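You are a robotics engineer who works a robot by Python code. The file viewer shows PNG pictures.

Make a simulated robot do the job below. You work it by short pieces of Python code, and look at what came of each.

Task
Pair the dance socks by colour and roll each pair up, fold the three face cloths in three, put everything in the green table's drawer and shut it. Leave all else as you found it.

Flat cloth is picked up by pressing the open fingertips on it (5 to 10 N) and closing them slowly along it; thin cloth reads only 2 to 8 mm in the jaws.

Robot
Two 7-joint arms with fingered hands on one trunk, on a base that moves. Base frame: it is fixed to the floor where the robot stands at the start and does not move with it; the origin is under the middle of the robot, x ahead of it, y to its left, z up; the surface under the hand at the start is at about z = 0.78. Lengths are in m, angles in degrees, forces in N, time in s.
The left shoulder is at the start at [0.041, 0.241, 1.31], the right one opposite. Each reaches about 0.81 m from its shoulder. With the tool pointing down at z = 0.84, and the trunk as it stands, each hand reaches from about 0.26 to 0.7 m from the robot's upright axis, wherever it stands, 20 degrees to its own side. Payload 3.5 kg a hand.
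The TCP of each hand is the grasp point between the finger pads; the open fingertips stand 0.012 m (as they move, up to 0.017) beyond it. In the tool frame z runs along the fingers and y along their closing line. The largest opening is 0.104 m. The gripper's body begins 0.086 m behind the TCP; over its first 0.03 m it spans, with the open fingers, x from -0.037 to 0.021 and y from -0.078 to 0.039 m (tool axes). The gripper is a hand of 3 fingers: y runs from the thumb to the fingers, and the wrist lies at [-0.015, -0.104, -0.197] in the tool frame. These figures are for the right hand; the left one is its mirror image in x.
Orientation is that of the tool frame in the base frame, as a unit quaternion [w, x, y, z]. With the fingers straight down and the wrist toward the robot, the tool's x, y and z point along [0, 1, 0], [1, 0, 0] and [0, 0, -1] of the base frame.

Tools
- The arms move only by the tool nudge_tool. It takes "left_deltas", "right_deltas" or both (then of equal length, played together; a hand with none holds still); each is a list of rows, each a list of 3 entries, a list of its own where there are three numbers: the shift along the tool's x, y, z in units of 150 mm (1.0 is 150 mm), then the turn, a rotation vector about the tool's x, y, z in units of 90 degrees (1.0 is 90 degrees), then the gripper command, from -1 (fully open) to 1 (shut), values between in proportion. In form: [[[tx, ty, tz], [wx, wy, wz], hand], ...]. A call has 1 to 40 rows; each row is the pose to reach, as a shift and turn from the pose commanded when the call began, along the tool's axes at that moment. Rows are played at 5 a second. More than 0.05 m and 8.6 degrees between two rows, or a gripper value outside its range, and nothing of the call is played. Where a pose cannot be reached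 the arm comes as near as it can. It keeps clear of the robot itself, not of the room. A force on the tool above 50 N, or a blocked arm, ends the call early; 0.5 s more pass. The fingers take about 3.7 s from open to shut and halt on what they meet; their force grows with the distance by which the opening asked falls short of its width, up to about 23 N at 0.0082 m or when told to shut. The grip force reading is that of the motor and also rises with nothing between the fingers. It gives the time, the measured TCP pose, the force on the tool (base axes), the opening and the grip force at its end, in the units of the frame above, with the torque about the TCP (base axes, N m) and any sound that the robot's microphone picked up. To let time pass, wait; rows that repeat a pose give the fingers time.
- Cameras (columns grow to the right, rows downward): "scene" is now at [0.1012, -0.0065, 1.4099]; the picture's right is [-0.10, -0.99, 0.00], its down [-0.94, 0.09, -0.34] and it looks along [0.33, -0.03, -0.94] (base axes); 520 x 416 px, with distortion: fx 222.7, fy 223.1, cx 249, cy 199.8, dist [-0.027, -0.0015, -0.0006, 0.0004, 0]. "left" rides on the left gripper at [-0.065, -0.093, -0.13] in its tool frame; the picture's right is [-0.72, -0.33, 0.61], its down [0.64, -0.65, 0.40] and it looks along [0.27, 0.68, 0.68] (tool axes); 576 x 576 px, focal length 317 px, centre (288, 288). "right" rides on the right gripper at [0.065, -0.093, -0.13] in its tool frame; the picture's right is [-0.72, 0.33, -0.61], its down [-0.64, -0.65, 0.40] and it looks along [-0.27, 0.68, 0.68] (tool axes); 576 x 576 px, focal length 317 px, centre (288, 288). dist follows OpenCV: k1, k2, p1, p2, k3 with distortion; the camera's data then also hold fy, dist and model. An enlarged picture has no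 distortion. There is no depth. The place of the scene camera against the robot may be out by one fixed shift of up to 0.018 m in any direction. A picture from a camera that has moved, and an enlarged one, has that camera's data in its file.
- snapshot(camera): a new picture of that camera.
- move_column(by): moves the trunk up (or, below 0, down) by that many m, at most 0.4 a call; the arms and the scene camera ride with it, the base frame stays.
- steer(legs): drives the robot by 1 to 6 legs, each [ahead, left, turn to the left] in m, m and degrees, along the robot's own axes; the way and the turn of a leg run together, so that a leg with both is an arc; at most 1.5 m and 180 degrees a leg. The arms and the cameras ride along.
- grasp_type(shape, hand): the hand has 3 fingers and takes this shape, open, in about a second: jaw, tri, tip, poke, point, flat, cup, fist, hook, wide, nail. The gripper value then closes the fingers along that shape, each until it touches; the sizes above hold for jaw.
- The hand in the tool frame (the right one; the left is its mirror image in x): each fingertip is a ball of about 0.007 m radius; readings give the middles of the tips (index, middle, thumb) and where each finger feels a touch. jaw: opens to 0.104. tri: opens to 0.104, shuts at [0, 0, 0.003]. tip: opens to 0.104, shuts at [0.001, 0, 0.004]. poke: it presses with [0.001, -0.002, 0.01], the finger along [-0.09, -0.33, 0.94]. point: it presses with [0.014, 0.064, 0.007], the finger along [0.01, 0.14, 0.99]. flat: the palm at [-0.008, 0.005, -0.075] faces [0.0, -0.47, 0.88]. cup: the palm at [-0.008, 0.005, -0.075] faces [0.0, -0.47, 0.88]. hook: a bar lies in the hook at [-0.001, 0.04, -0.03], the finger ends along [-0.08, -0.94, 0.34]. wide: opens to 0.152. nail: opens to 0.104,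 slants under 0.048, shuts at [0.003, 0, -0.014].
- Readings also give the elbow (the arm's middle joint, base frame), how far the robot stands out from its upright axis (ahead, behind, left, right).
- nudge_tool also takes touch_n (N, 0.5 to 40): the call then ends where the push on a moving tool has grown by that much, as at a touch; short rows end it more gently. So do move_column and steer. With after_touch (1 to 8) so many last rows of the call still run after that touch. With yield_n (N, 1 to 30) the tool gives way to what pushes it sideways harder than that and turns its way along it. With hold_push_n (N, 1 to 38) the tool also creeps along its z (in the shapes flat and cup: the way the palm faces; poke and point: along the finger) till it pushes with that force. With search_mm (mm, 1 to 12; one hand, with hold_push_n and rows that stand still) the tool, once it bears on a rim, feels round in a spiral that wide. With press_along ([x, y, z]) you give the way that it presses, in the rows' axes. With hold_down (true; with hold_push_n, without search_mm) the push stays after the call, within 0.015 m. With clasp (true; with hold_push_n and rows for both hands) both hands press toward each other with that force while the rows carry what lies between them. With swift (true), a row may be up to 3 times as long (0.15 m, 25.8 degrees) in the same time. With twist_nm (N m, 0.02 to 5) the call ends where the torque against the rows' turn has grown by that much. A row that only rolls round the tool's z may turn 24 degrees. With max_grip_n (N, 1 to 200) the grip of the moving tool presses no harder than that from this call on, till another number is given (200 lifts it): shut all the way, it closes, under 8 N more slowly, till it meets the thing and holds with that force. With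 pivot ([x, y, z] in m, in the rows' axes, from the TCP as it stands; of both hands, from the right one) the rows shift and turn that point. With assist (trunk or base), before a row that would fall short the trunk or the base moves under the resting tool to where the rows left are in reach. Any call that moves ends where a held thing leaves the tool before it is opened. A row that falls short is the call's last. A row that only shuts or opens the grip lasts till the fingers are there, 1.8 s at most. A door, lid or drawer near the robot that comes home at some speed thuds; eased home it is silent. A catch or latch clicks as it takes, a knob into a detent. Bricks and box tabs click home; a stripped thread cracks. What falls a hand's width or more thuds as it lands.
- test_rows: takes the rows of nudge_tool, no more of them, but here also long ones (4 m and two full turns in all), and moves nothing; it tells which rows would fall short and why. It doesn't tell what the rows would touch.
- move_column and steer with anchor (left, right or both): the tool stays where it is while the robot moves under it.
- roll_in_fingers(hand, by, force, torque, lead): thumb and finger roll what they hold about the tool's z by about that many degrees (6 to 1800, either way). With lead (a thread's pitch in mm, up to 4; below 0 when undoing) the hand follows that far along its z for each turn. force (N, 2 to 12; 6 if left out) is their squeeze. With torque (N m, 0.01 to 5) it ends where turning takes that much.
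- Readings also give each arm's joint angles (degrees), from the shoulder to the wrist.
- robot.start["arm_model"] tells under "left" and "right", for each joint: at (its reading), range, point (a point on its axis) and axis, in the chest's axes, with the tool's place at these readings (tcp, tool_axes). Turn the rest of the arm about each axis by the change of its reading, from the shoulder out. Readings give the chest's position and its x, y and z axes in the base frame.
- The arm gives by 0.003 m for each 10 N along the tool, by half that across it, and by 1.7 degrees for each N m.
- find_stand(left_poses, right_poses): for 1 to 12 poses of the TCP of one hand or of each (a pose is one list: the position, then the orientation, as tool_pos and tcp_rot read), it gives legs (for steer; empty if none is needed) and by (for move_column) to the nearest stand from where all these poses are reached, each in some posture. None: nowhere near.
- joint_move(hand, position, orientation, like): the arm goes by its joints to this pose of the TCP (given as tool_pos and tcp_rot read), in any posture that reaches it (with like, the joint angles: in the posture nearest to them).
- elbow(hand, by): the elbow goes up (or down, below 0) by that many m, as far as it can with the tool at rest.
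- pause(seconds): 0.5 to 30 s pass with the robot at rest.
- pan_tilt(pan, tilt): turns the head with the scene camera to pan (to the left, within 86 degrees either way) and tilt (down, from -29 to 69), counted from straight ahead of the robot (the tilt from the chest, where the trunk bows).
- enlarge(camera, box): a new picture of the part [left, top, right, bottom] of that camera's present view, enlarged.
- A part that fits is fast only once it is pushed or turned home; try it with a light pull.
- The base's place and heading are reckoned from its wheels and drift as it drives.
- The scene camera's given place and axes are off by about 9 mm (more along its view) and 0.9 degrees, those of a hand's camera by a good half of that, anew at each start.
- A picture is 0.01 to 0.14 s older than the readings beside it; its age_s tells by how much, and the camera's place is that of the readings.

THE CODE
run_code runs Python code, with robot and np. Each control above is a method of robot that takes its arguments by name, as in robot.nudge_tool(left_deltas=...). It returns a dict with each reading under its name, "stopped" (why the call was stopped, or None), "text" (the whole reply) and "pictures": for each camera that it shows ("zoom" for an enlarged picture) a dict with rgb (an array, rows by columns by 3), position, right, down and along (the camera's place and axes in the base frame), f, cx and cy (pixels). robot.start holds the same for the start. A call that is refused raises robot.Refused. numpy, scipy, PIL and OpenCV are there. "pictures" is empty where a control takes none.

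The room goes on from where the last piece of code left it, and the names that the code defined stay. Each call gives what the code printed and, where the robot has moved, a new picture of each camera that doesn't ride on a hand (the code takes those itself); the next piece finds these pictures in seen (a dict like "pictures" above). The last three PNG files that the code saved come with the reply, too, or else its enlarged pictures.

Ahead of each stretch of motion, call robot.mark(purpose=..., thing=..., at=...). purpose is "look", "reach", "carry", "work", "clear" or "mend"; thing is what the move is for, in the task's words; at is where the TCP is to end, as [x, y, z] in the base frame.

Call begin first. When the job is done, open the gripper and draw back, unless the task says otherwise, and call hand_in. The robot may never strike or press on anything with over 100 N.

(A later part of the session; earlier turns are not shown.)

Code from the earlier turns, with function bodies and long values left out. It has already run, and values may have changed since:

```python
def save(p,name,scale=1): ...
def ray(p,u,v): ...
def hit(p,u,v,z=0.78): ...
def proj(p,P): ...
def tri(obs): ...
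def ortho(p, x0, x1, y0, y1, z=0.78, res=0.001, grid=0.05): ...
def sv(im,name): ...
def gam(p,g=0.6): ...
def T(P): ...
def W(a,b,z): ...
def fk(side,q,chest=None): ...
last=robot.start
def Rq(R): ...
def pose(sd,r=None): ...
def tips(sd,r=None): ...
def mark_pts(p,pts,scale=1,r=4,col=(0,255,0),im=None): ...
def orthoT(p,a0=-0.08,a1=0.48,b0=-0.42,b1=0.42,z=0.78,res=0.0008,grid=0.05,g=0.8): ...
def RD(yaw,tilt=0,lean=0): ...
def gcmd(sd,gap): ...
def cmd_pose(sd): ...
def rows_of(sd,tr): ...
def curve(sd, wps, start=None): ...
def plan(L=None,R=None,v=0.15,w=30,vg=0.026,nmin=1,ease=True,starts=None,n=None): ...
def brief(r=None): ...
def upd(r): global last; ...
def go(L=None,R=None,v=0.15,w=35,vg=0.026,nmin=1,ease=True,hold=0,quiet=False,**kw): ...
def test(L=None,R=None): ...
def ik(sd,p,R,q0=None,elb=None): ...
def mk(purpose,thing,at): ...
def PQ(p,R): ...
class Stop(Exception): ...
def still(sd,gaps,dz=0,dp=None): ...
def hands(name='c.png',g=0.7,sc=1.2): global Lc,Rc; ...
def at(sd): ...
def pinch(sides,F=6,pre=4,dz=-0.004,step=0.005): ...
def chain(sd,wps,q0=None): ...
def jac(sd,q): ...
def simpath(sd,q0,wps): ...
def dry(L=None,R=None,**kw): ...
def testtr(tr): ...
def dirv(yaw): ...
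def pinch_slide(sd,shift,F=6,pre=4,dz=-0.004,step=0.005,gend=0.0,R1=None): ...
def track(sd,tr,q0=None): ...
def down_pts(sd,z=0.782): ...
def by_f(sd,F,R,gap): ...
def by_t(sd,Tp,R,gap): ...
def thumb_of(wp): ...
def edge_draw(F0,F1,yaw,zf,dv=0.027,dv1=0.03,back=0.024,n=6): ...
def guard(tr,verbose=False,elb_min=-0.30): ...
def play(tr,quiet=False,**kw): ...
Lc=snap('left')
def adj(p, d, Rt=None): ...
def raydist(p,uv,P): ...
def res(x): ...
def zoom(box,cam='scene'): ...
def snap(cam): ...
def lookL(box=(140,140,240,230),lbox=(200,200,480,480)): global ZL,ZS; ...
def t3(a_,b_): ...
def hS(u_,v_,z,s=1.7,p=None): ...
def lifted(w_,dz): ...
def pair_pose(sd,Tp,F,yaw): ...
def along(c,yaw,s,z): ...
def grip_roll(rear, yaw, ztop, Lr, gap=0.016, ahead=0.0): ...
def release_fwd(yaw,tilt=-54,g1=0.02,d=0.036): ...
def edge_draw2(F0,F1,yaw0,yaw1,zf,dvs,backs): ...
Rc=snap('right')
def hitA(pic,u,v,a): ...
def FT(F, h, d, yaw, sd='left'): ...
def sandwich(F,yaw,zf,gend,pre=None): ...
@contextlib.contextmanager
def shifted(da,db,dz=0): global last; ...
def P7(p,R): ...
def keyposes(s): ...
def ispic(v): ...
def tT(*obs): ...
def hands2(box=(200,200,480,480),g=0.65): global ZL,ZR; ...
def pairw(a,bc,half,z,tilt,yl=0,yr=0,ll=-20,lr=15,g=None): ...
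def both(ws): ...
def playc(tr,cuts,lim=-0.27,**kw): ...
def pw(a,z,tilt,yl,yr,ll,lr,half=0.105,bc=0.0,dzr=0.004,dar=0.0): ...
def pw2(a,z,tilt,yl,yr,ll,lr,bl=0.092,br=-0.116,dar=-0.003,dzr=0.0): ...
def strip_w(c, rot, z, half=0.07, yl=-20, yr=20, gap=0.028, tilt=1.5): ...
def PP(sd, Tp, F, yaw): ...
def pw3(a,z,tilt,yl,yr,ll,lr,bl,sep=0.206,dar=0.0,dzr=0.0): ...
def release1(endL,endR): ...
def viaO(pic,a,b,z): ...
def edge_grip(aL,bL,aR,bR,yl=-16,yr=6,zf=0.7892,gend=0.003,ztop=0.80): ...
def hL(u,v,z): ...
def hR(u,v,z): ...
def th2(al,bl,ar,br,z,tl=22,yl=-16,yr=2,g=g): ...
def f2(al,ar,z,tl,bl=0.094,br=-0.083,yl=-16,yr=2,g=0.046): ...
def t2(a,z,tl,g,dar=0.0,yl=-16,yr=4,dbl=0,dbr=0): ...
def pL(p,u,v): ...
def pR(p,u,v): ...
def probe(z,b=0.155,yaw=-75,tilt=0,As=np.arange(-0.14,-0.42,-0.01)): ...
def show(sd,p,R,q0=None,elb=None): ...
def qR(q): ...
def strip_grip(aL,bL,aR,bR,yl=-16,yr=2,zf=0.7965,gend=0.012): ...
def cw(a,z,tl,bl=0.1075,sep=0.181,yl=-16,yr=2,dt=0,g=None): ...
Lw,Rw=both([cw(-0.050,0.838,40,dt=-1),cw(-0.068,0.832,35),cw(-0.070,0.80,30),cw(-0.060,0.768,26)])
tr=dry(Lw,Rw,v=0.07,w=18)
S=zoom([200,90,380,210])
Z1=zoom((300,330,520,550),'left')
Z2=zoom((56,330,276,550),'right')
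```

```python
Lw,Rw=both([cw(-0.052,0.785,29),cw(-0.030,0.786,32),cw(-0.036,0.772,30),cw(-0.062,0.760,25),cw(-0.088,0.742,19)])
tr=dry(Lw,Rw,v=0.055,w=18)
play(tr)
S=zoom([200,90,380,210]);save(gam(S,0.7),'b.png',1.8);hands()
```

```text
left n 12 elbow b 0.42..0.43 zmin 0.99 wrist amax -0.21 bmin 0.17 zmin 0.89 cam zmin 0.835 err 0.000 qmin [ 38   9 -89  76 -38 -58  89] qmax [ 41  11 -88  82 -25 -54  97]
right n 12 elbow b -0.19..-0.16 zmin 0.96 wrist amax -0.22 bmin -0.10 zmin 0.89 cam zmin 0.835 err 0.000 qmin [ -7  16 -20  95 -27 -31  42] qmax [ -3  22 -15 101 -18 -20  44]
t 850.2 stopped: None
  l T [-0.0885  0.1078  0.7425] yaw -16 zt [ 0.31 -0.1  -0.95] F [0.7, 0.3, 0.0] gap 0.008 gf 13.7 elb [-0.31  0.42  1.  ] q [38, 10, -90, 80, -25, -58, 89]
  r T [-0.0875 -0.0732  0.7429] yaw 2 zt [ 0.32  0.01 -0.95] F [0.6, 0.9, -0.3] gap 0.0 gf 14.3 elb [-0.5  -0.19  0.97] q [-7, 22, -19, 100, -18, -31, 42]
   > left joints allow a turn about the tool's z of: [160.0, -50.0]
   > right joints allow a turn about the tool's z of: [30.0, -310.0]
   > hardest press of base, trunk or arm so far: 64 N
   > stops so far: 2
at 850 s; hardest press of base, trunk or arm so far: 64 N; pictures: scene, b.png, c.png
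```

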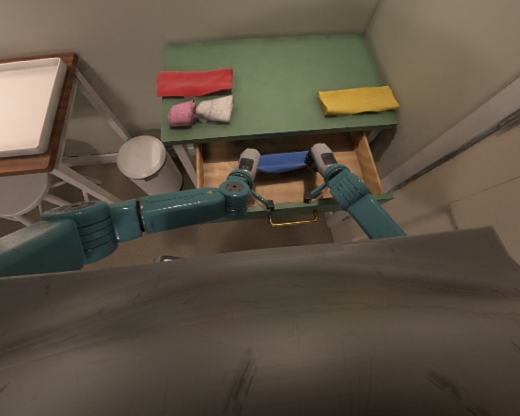

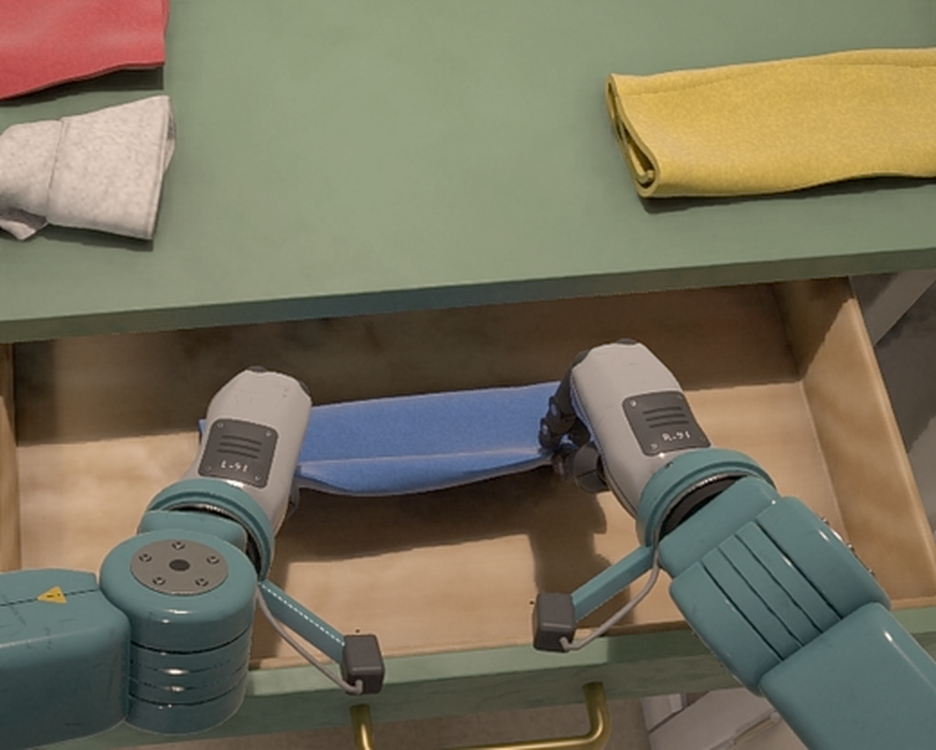

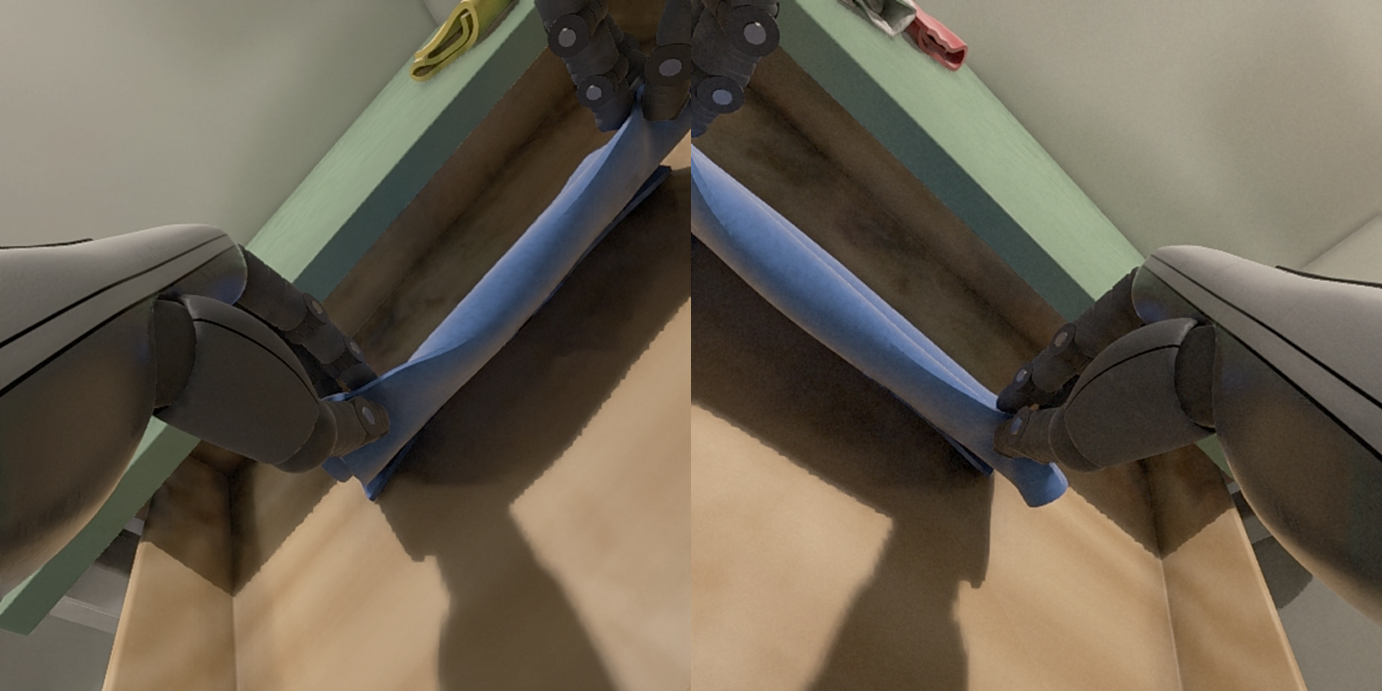

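```python
Z1=zoom((260,330,380,450),'left');Z2=zoom((170,320,290,440),'right');Z3=zoom((456,100,576,220),'left')
sv(np.hstack([np.asarray(gam(z,0.45)['rgb']) for z in (Z1,Z2,Z3)]),'c.png')
print(hL(372,499,0.677),hR(992,472,0.677),hL(668,168,0.677));tT(pL(Lc,668,168),pR(Rc,992,472))
sv(orthoT(S,-0.2,0.05,-0.16,0.20,z=0.685,res=0.0004),'b.png')
```

```text
[-0.065  0.148  0.677] [-0.061 -0.097  0.677] [-0.063 -0.104  0.677]
[-0.0744 -0.0903  0.6891] [0.0009 0.0009]
at 850 s; hardest press of base, trunk or arm so far: 64 N; pictures: c.png, b.png
```

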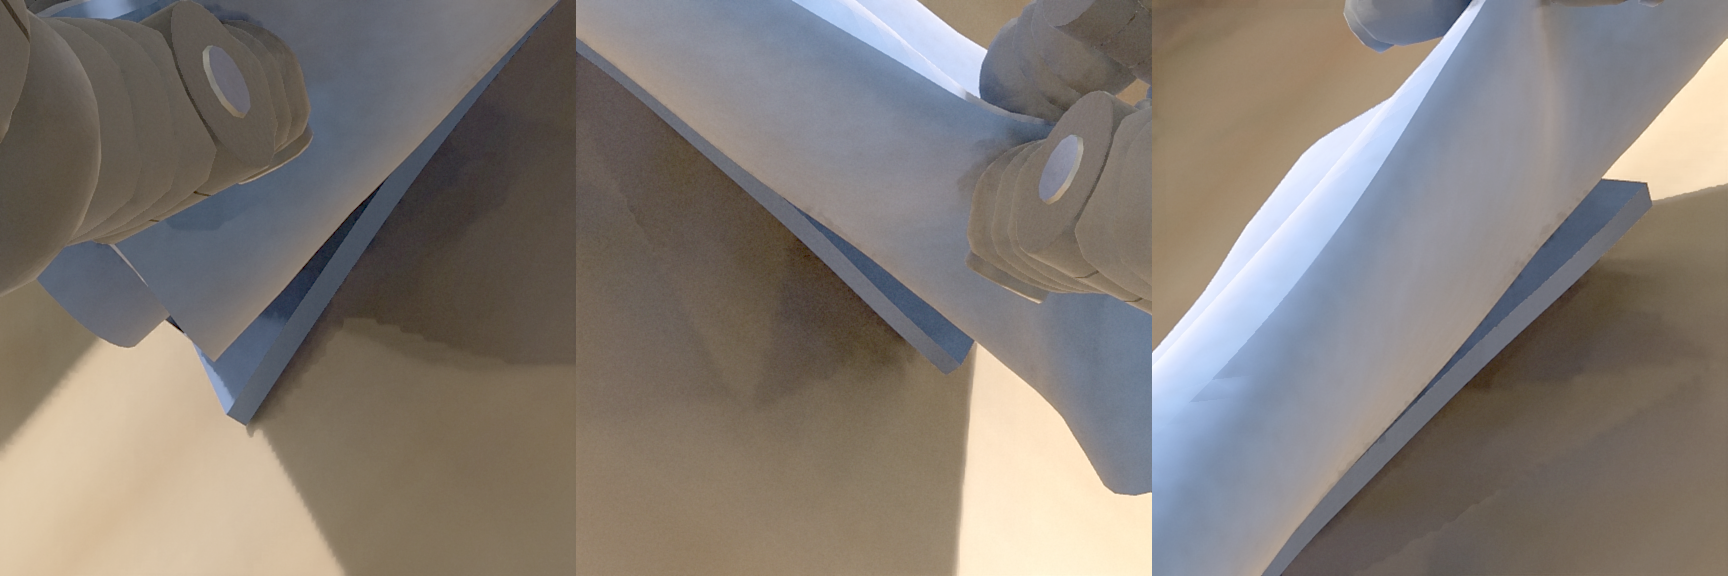

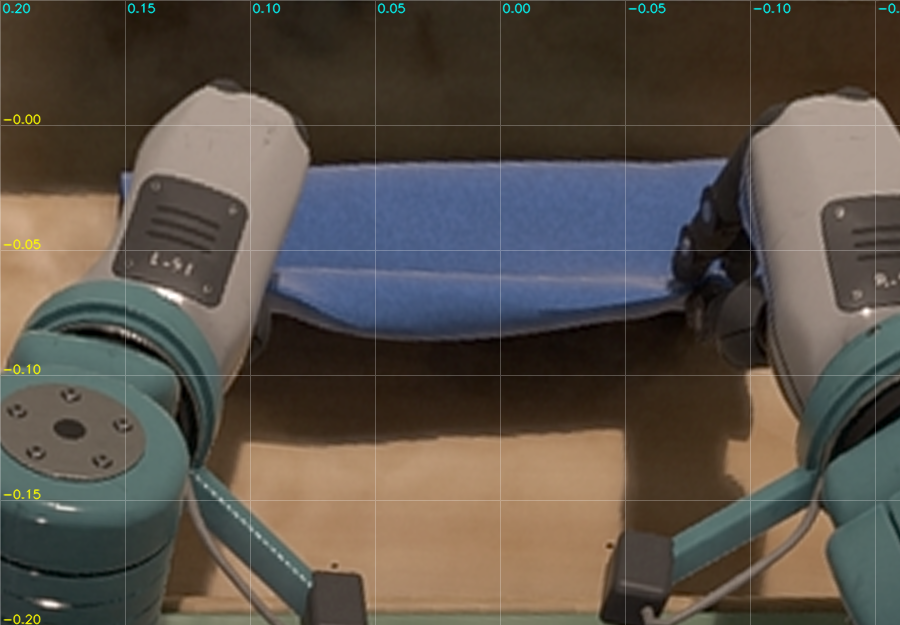

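```python
Lw,Rw=both([cw(-0.112,0.755,16),cw(-0.142,0.752,13)])
tr=dry(Lw,Rw,v=0.05,w=18)
mk('mend','blue face cloth',Rw[-1][0])
play(tr)
S=zoom([200,90,380,210]);sv(orthoT(S,-0.22,0.05,-0.16,0.20,z=0.685,res=0.0004),'b.png');hands(g=0.55)
```

```text
left n 7 elbow b 0.42..0.43 zmin 0.99 wrist amax -0.24 bmin 0.16 zmin 0.90 cam zmin 0.840 err 0.000 qmin [ 36  11 -91  82 -24 -68  84] qmax [ 38  12 -90  91 -19 -59  88]
right n 7 elbow b -0.21..-0.19 zmin 0.97 wrist amax -0.25 bmin -0.09 zmin 0.90 cam zmin 0.840 err 0.000 qmin [-14  23 -20 102 -17 -40  41] qmax [ -7  26 -20 111 -14 -33  41]
t 852.2 stopped: None
  l T [-0.1417  0.1073  0.7515] yaw -16 zt [ 0.22 -0.06 -0.97] F [0.4, 0.4, 0.2] gap 0.0078 gf 13.7 elb [-0.32  0.43  0.99] q [36, 12, -91, 91, -19, -68, 83]
  r T [-0.1422 -0.0733  0.7517] yaw 2 zt [ 0.23  0.01 -0.97] F [0.1, 0.9, -0.2] gap 0.0 gf 13.7 elb [-0.53 -0.21  0.98] q [-14, 27, -21, 111, -14, -40, 42]
   > left joints allow a turn about the tool's z of: [170.0, -50.0]
   > right joints allow a turn about the tool's z of: [40.0, -60.0]
   > hardest press of base, trunk or arm so far: 64 N
   > stops so far: 2
at 852 s; hardest press of base, trunk or arm so far: 64 N; pictures: scene, b.png, c.png
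```

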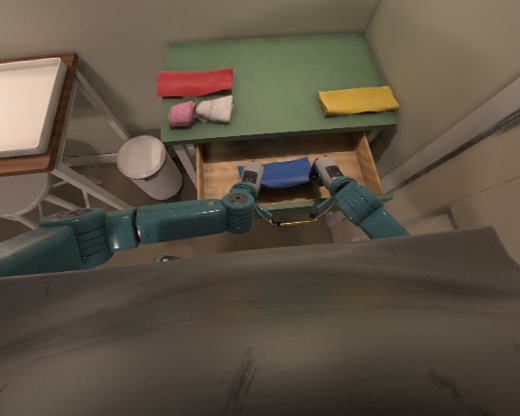

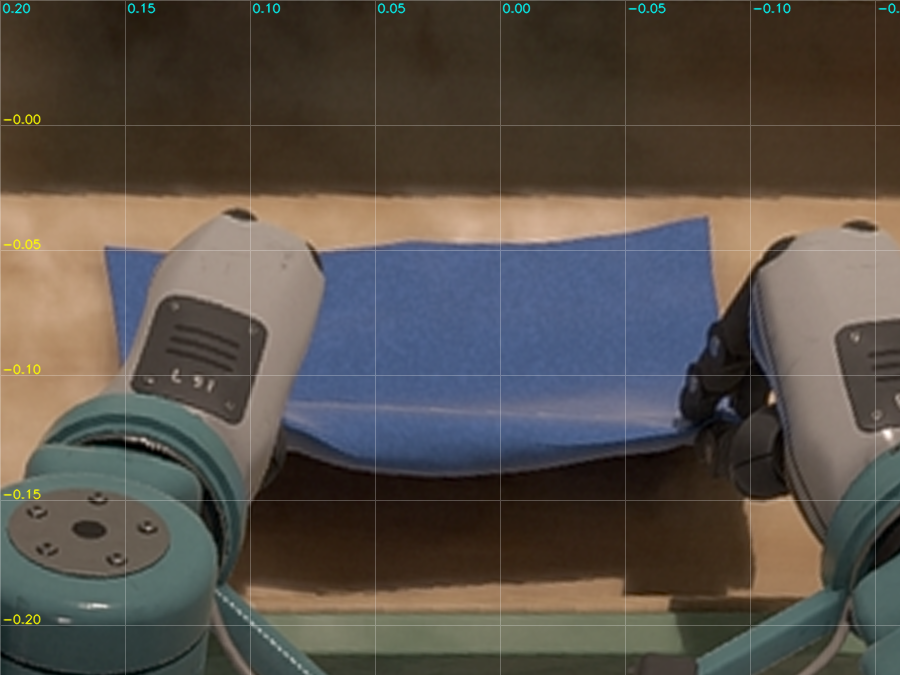

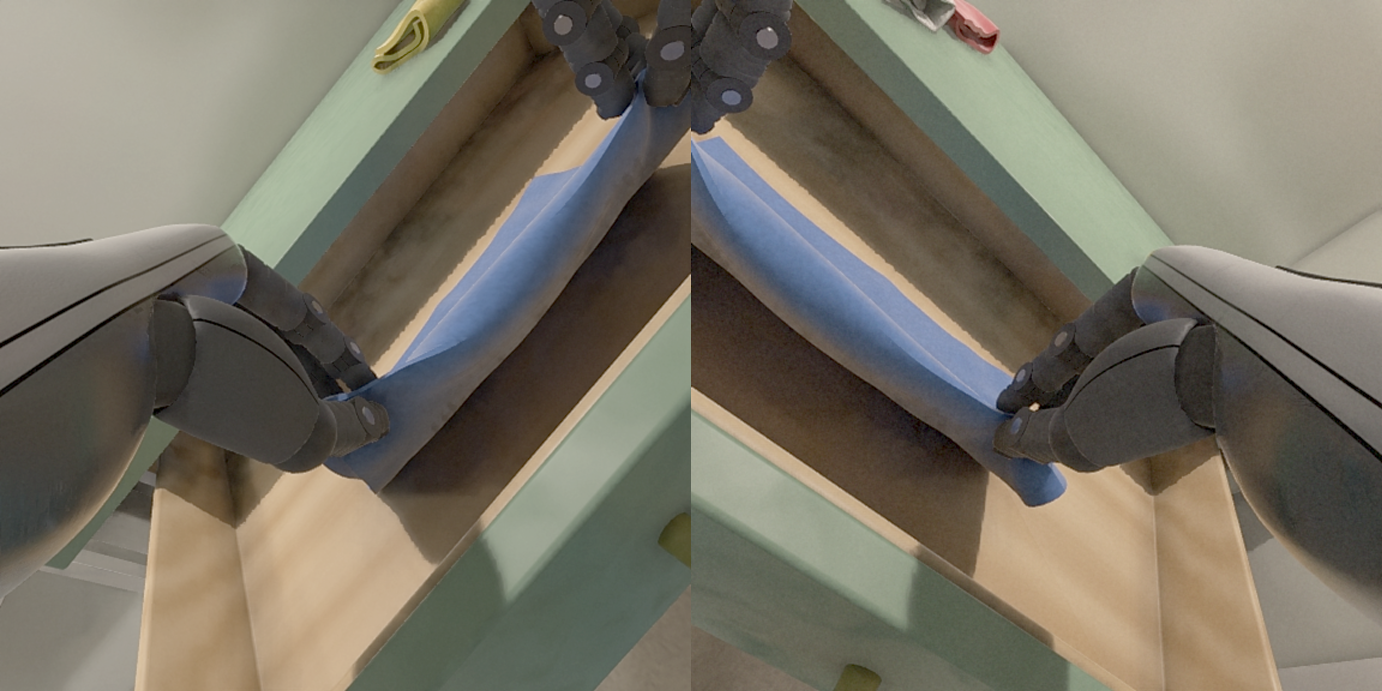

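```python
Z=zoom([228,150,328,200]);save(gam(Z,0.7),'a.png',2.6)
Z1=zoom((230,330,350,450),'left');Z2=zoom((0,90,120,210),'right');Z3=zoom((420,80,540,200),'left')
sv(np.hstack([np.asarray(gam(z,0.5)['rgb']) for z in (Z1,Z2,Z3)]),'c.png')
print(hL(535,177,0.68),hR(720,137,0.68))
tT(pL(Lc,535,177),viaO(S,-0.037,-0.083,0.685));tT(pR(Rc,720,137),viaO(S,-0.049,0.158,0.685))
```

```text
[-0.035 -0.094  0.68 ] [-0.049  0.152  0.68 ]
[-0.0399 -0.0858  0.6855] [0.0039 0.0039]
[-0.0425  0.1578  0.6739] [0.0006 0.0006]
at 852 s; hardest press of base, trunk or arm so far: 64 N; pictures: a.png, c.png
```

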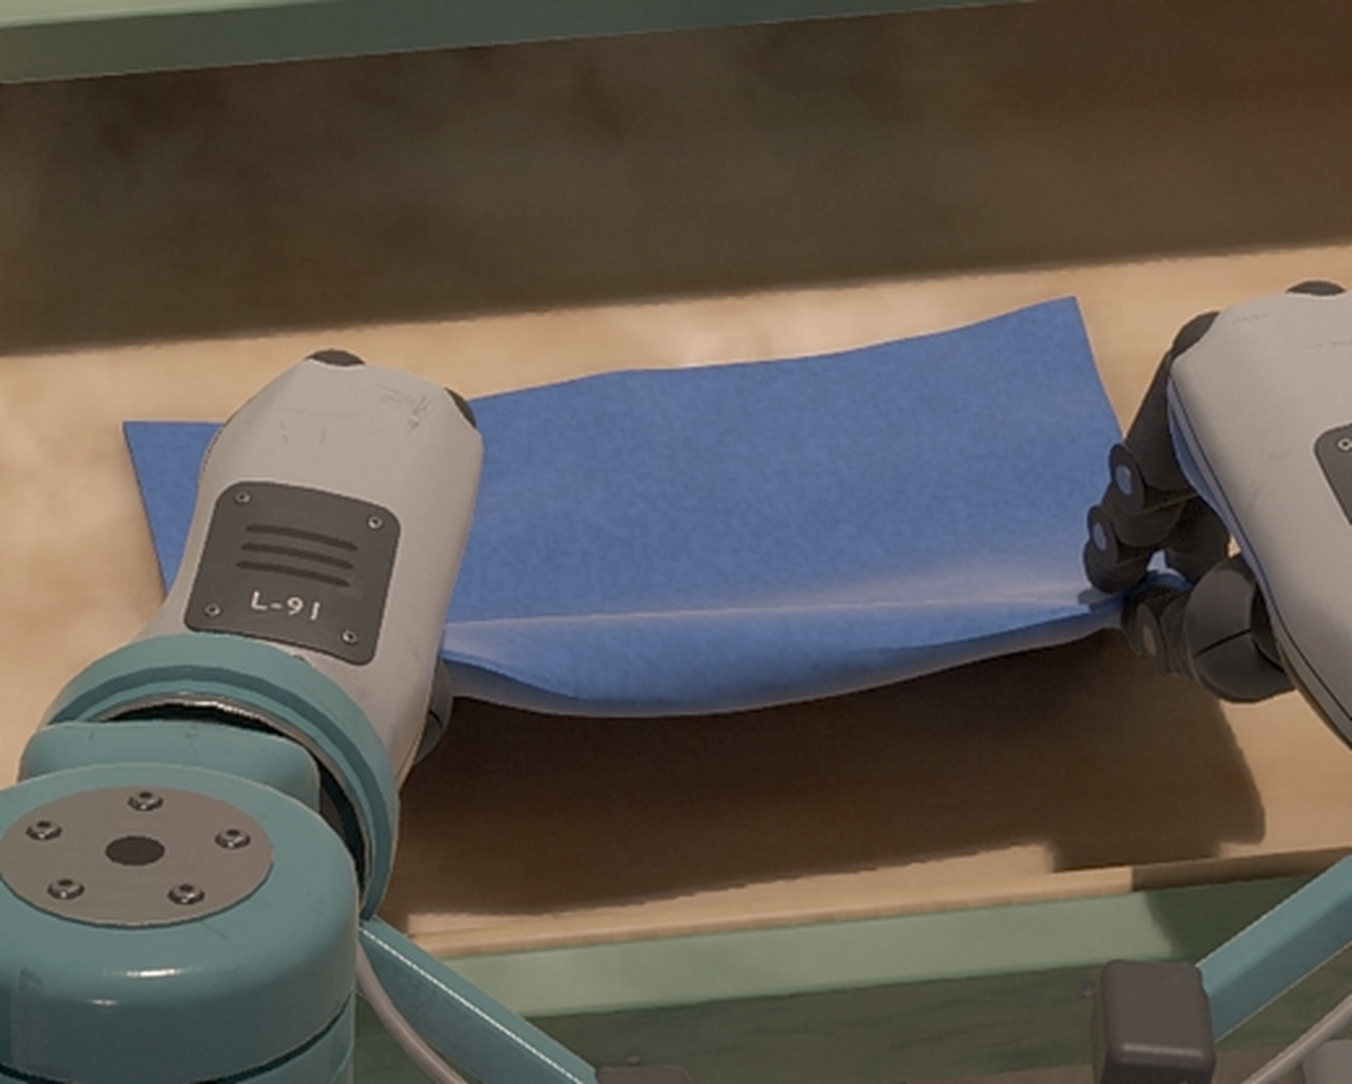

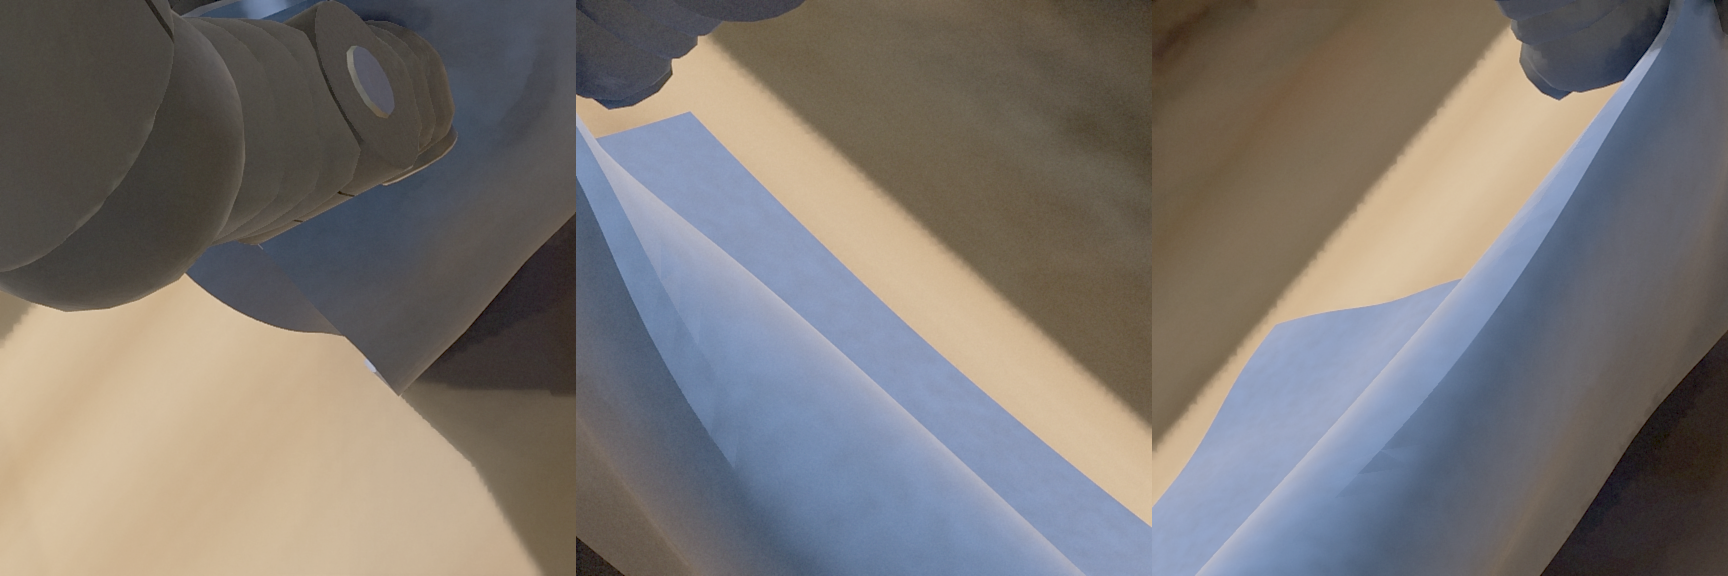

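```python
Lw,Rw=both([cw(-0.125,0.81,16),cw(-0.105,0.895,20)])
tr=dry(Lw,Rw,v=0.11,w=18)
print([ (round(x[0][5]),x[1][1].round(2)) for x in track('right',tr['right'])])
mk('mend','blue face cloth',W(0.122,-0.073,0.812))
playc(tr,[5],lim=-0.26)
S=zoom([200,90,380,230]);save(gam(S,0.7),'b.png',1.8);hands(g=0.6)
```

```text
left n 8 elbow b 0.43..0.45 zmin 0.99 wrist amax -0.26 bmin 0.16 zmin 0.93 cam zmin 0.866 err 0.000 qmin [ 37  12 -90  93 -19 -82  74] qmax [ 46  15 -84 112 -13 -69  83]
right n 8 elbow b -0.24..-0.22 zmin 0.98 wrist amax -0.27 bmin -0.09 zmin 0.93 cam zmin 0.866 err 0.000 qmin [-14  27 -20 113 -14 -59  38] qmax [ -8  33 -17 133  -6 -41  41]
[(-41, np.float64(-0.22)), (-44, np.float64(-0.22)), (-46, np.float64(-0.23)), (-49, np.float64(-0.23)), (-52, np.float64(-0.23)), (-54, np.float64(-0.24)), (-57, np.float64(-0.24)), (-59, np.float64(-0.24))]
elbow -0.232 [-11, 31, -19, 126, -9, -52, 39]
elbow -0.243 [-8, 33, -17, 133, -6, -58, 38]
t 854.8 stopped: None
  l T [-0.1049  0.1076  0.8945] yaw -16 zt [ 0.33 -0.1  -0.94] F [0.2, 0.6, -0.6] gap 0.0078 gf 14.2 elb [-0.28  0.45  1.02] q [46, 15, -84, 112, -13, -82, 74]
  r T [-0.1057 -0.0729  0.8952] yaw 2 zt [ 0.34  0.01 -0.94] F [0.3, 1.1, -0.8] gap 0.0 gf 14.1 elb [-0.5  -0.24  0.99] q [-8, 33, -17, 133, -6, -58, 38]
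   > left joints allow a turn about the tool's z of: [100.0, -60.0]
   > right joints allow a turn about the tool's z of: [50.0, -300.0]
   > hardest press of base, trunk or arm so far: 64 N
   > stops so far: 2
at 855 s; hardest press of base, trunk or arm so far: 64 N; pictures: scene, b.png, c.png
```

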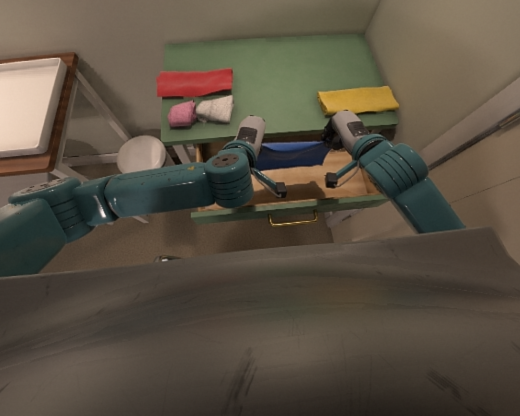

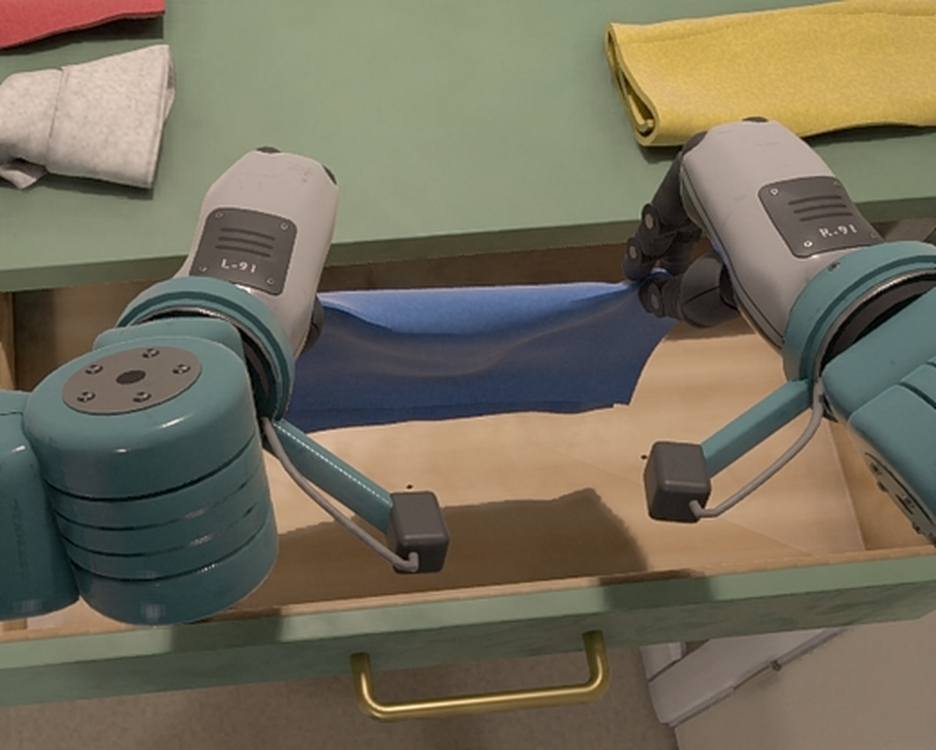

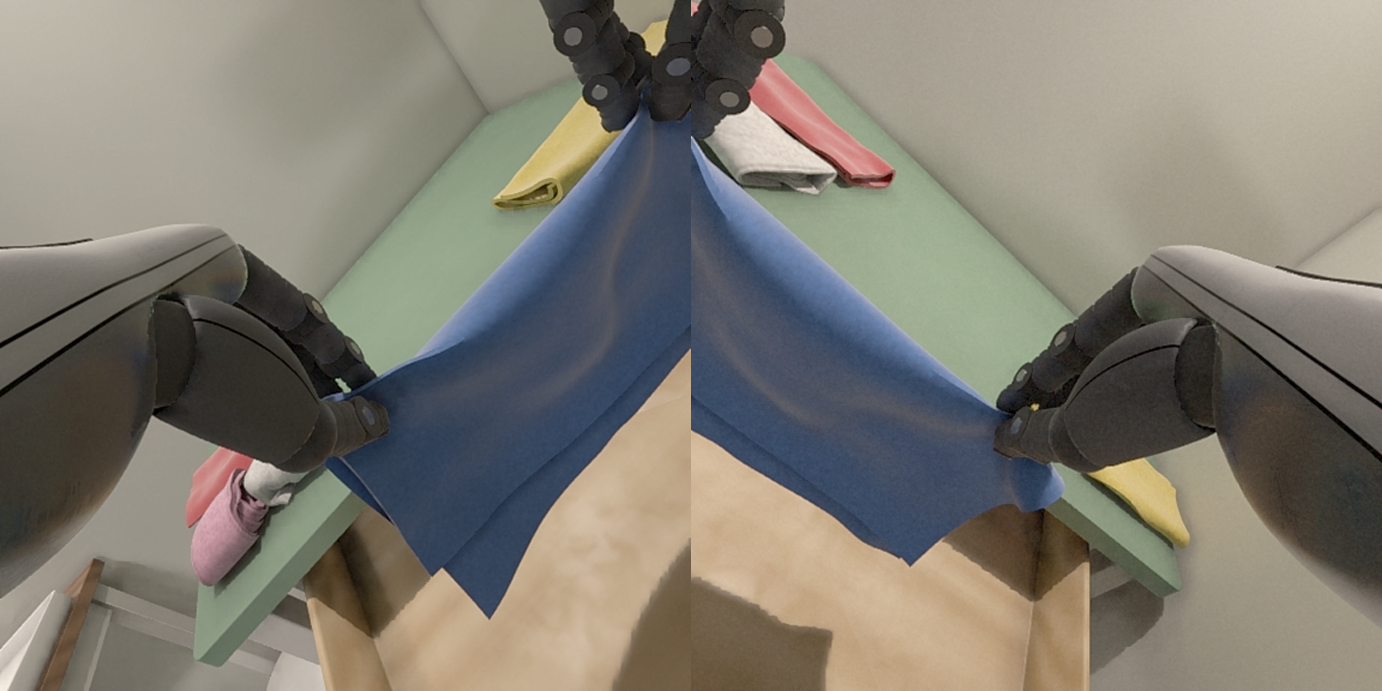

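```python
tT(pR(Rc,912,567),(S,630/1.8,404/1.8));tT(pR(Rc,900,558),(S,614/1.8,406/1.8))
for a in (-0.10,-0.115,-0.13): print(a,hitA(Lc,490/1.2,618/1.2,a).round(3),hitA(Lc,432/1.2,576/1.2,a).round(3),hitA(Rc,(900-691)/1.2,558/1.2,a).round(3),hitA(Lc,620/1.2,422/1.2,a).round(3))
Z=zoom((330,130,490,230),'left');save(gam(Z,0.55),'a.png',1.5)
Z=zoom((0,60,200,190),'right');save(gam(Z,0.55),'b.png',1.5)
```

```text
[-0.1092 -0.098   0.7597] [0.0028 0.0028]
[-0.1067 -0.0903  0.7552] [0.003 0.003]
-0.1 [-0.1    0.163  0.705] [-0.1    0.159  0.774] [-0.1   -0.096  0.748] [-0.1    0.015  0.745]
-0.115 [-0.115  0.156  0.732] [-0.115  0.152  0.795] [-0.115 -0.087  0.773] [-0.115  0.022  0.769]
-0.13 [-0.13   0.148  0.76 ] [-0.13   0.145  0.816] [-0.13  -0.078  0.798] [-0.13   0.03   0.792]
at 857 s; hardest press of base, trunk or arm so far: 64 N; pictures: a.png, b.png
```

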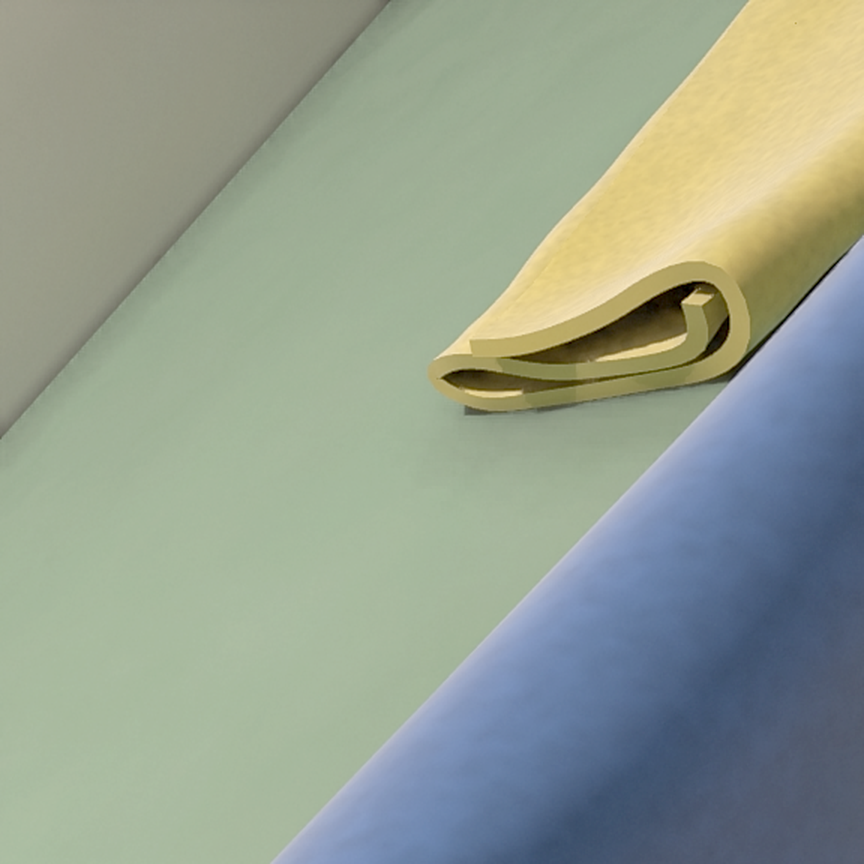

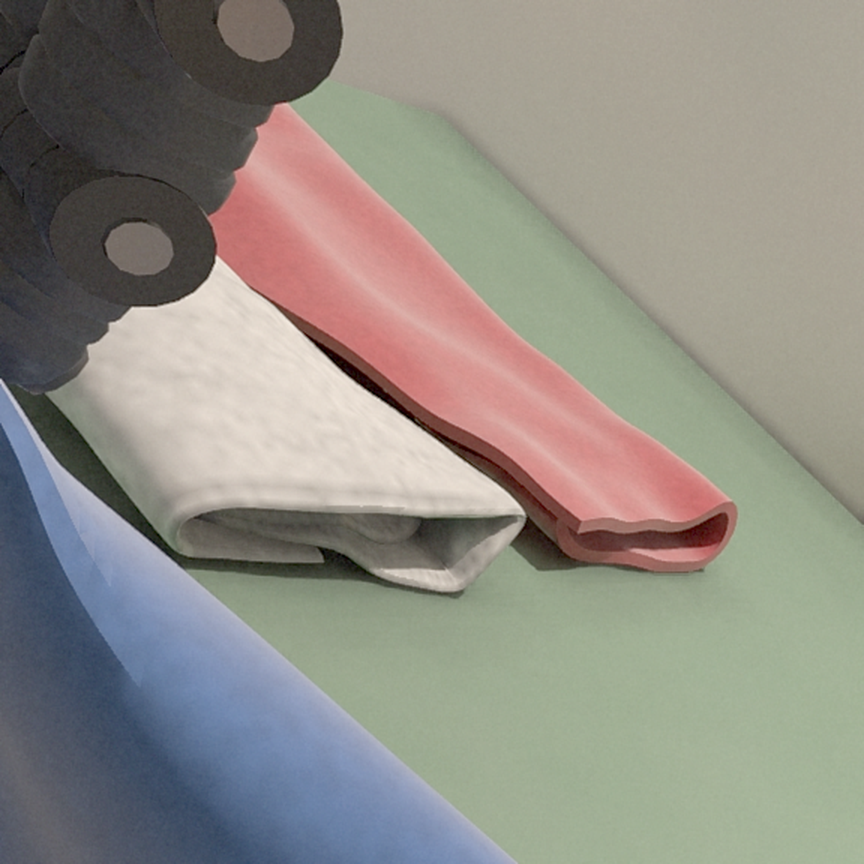

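```python
r=upd(robot.steer(legs=[[0.07,0,0]]));brief();print(last['robot x, y, heading'],T(np.array(last['chest position'])))
def cw2(al,zl,ar,zr,tl,bl=0.1075,sep=0.183,yl=-16,yr=2): return (W(al,bl,zl),RD(yl,tl),None),(W(ar,bl-sep,zr),RD(yr,tl),None)
Lw,Rw=both([cw2(0.02,0.905,0.015,0.885,14),cw2(0.085,0.878,0.068,0.862,6),cw2(0.128,0.842,0.106,0.833,0),cw2(0.146,0.815,0.122,0.813,-4)])
tr=dry(Lw,Rw,v=0.08,w=18);testtr(tr)
S=zoom([190,60,390,230]);save(gam(S,0.7),'b.png',1.8)
```

```text
t 858.8 stopped: None
  l T [-0.0335  0.1078  0.8945] yaw -16 zt [ 0.33 -0.1  -0.94] F [0.5, 0.3, -0.1] gap 0.0078 gf 13.7 elb [-0.21  0.45  1.02] q [46, 15, -84, 112, -13, -82, 74]
  r T [-0.0333 -0.0731  0.8951] yaw 2 zt [ 0.34  0.01 -0.94] F [0.0, 1.1, -1.1] gap 0.0 gf 14.0 elb [-0.43 -0.24  0.99] q [-8, 33, -17, 133, -6, -58, 38]
   > hardest press of base, trunk or arm so far: 64 N
   > stops so far: 2
[-0.1328, 0.1699, -9.7] [-0.41882735  0.15499528  1.2515    ]
left n 15 elbow b 0.31..0.45 zmin 1.03 wrist amax 0.06 bmin 0.15 zmin 1.02 cam zmin 0.951 err 0.000 qmin [ 46 -12 -83  31 -10 -81  36] qmax [ 64  15 -72 111  34 -47  73]
right n 15 elbow b -0.24..-0.18 zmin 0.99 wrist amax 0.03 bmin -0.10 zmin 1.02 cam zmin 0.949 err 0.000 qmin [ -6  21 -28  77  -4 -68  21] qmax [ 35  33 -18 131  19 -59  38]
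every row is in reach
at 859 s; hardest press of base, trunk or arm so far: 64 N; pictures: scene, b.png
```

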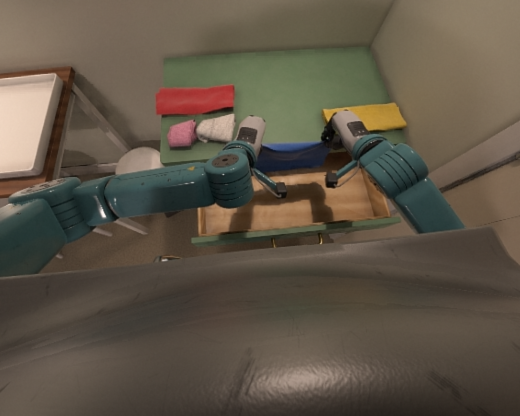

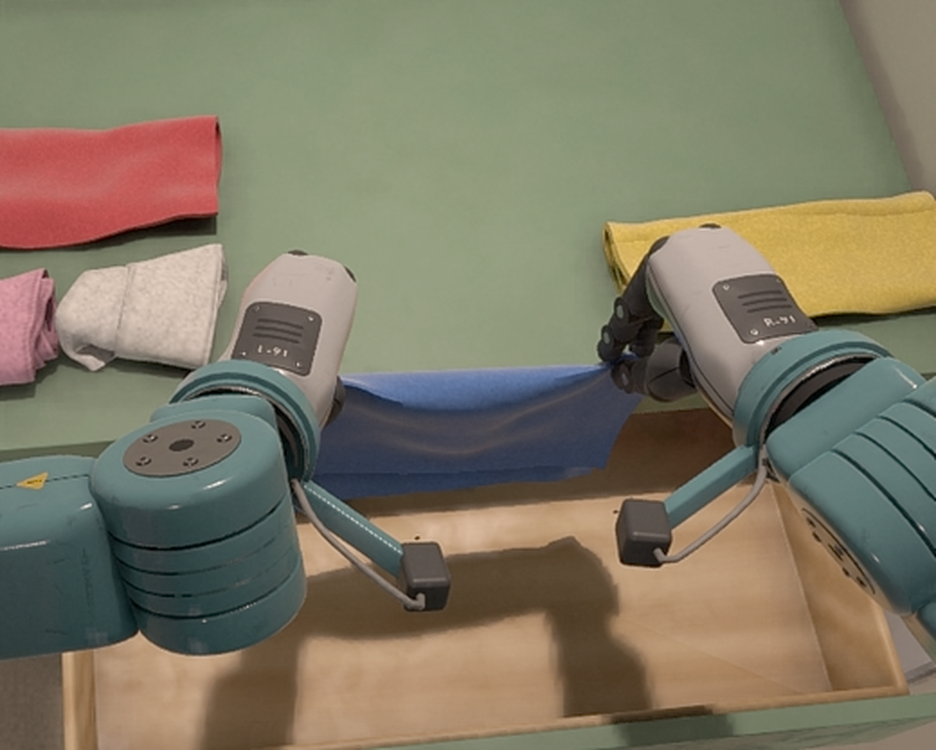

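```python
Lw,Rw=both([cw2(0.02,0.903,0.017,0.888,14),cw2(0.083,0.876,0.073,0.865,6),cw2(0.126,0.842,0.113,0.836,0),cw2(0.144,0.815,0.132,0.813,-4)])
tr=dry(Lw,Rw,v=0.08,w=18)
play(tr)
S=zoom([200,60,380,204]);sv(orthoT(S,-0.08,0.30,-0.24,0.26,res=0.0005),'b.png');hands()
```

```text
left n 15 elbow b 0.31..0.45 zmin 1.03 wrist amax 0.06 bmin 0.15 zmin 1.02 cam zmin 0.951 err 0.000 qmin [ 46 -11 -83  33 -10 -81  37] qmax [ 63  15 -72 111  33 -48  73]
right n 15 elbow b -0.24..-0.17 zmin 0.99 wrist amax 0.04 bmin -0.10 zmin 1.02 cam zmin 0.949 err 0.000 qmin [ -6  20 -28  74  -4 -68  20] qmax [ 37  33 -18 132  19 -59  38]
t 864.8 stopped: None
  l T [0.1444 0.1072 0.8159] yaw -16 zt [-0.07  0.02 -1.  ] F [-1.0, -1.1, 0.5] gap 0.0076 gf 13.9 elb [-0.14  0.31  1.11] q [66, -10, -79, 33, 40, -46, 39]
  r T [ 0.1319 -0.0749  0.8137] yaw 2 zt [-0.06  0.   -1.  ] F [0.6, 1.7, -0.2] gap 0.0 gf 13.7 elb [-0.23 -0.17  1.01] q [36, 20, -27, 75, 19, -64, 19]
   > left joints allow a turn about the tool's z of: [20.0, -20.0]
   > right joints allow a turn about the tool's z of: [80.0, -60.0]
   > hardest press of base, trunk or arm so far: 64 N
   > stops so far: 2
at 865 s; hardest press of base, trunk or arm so far: 64 N; pictures: scene, b.png, c.png
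```

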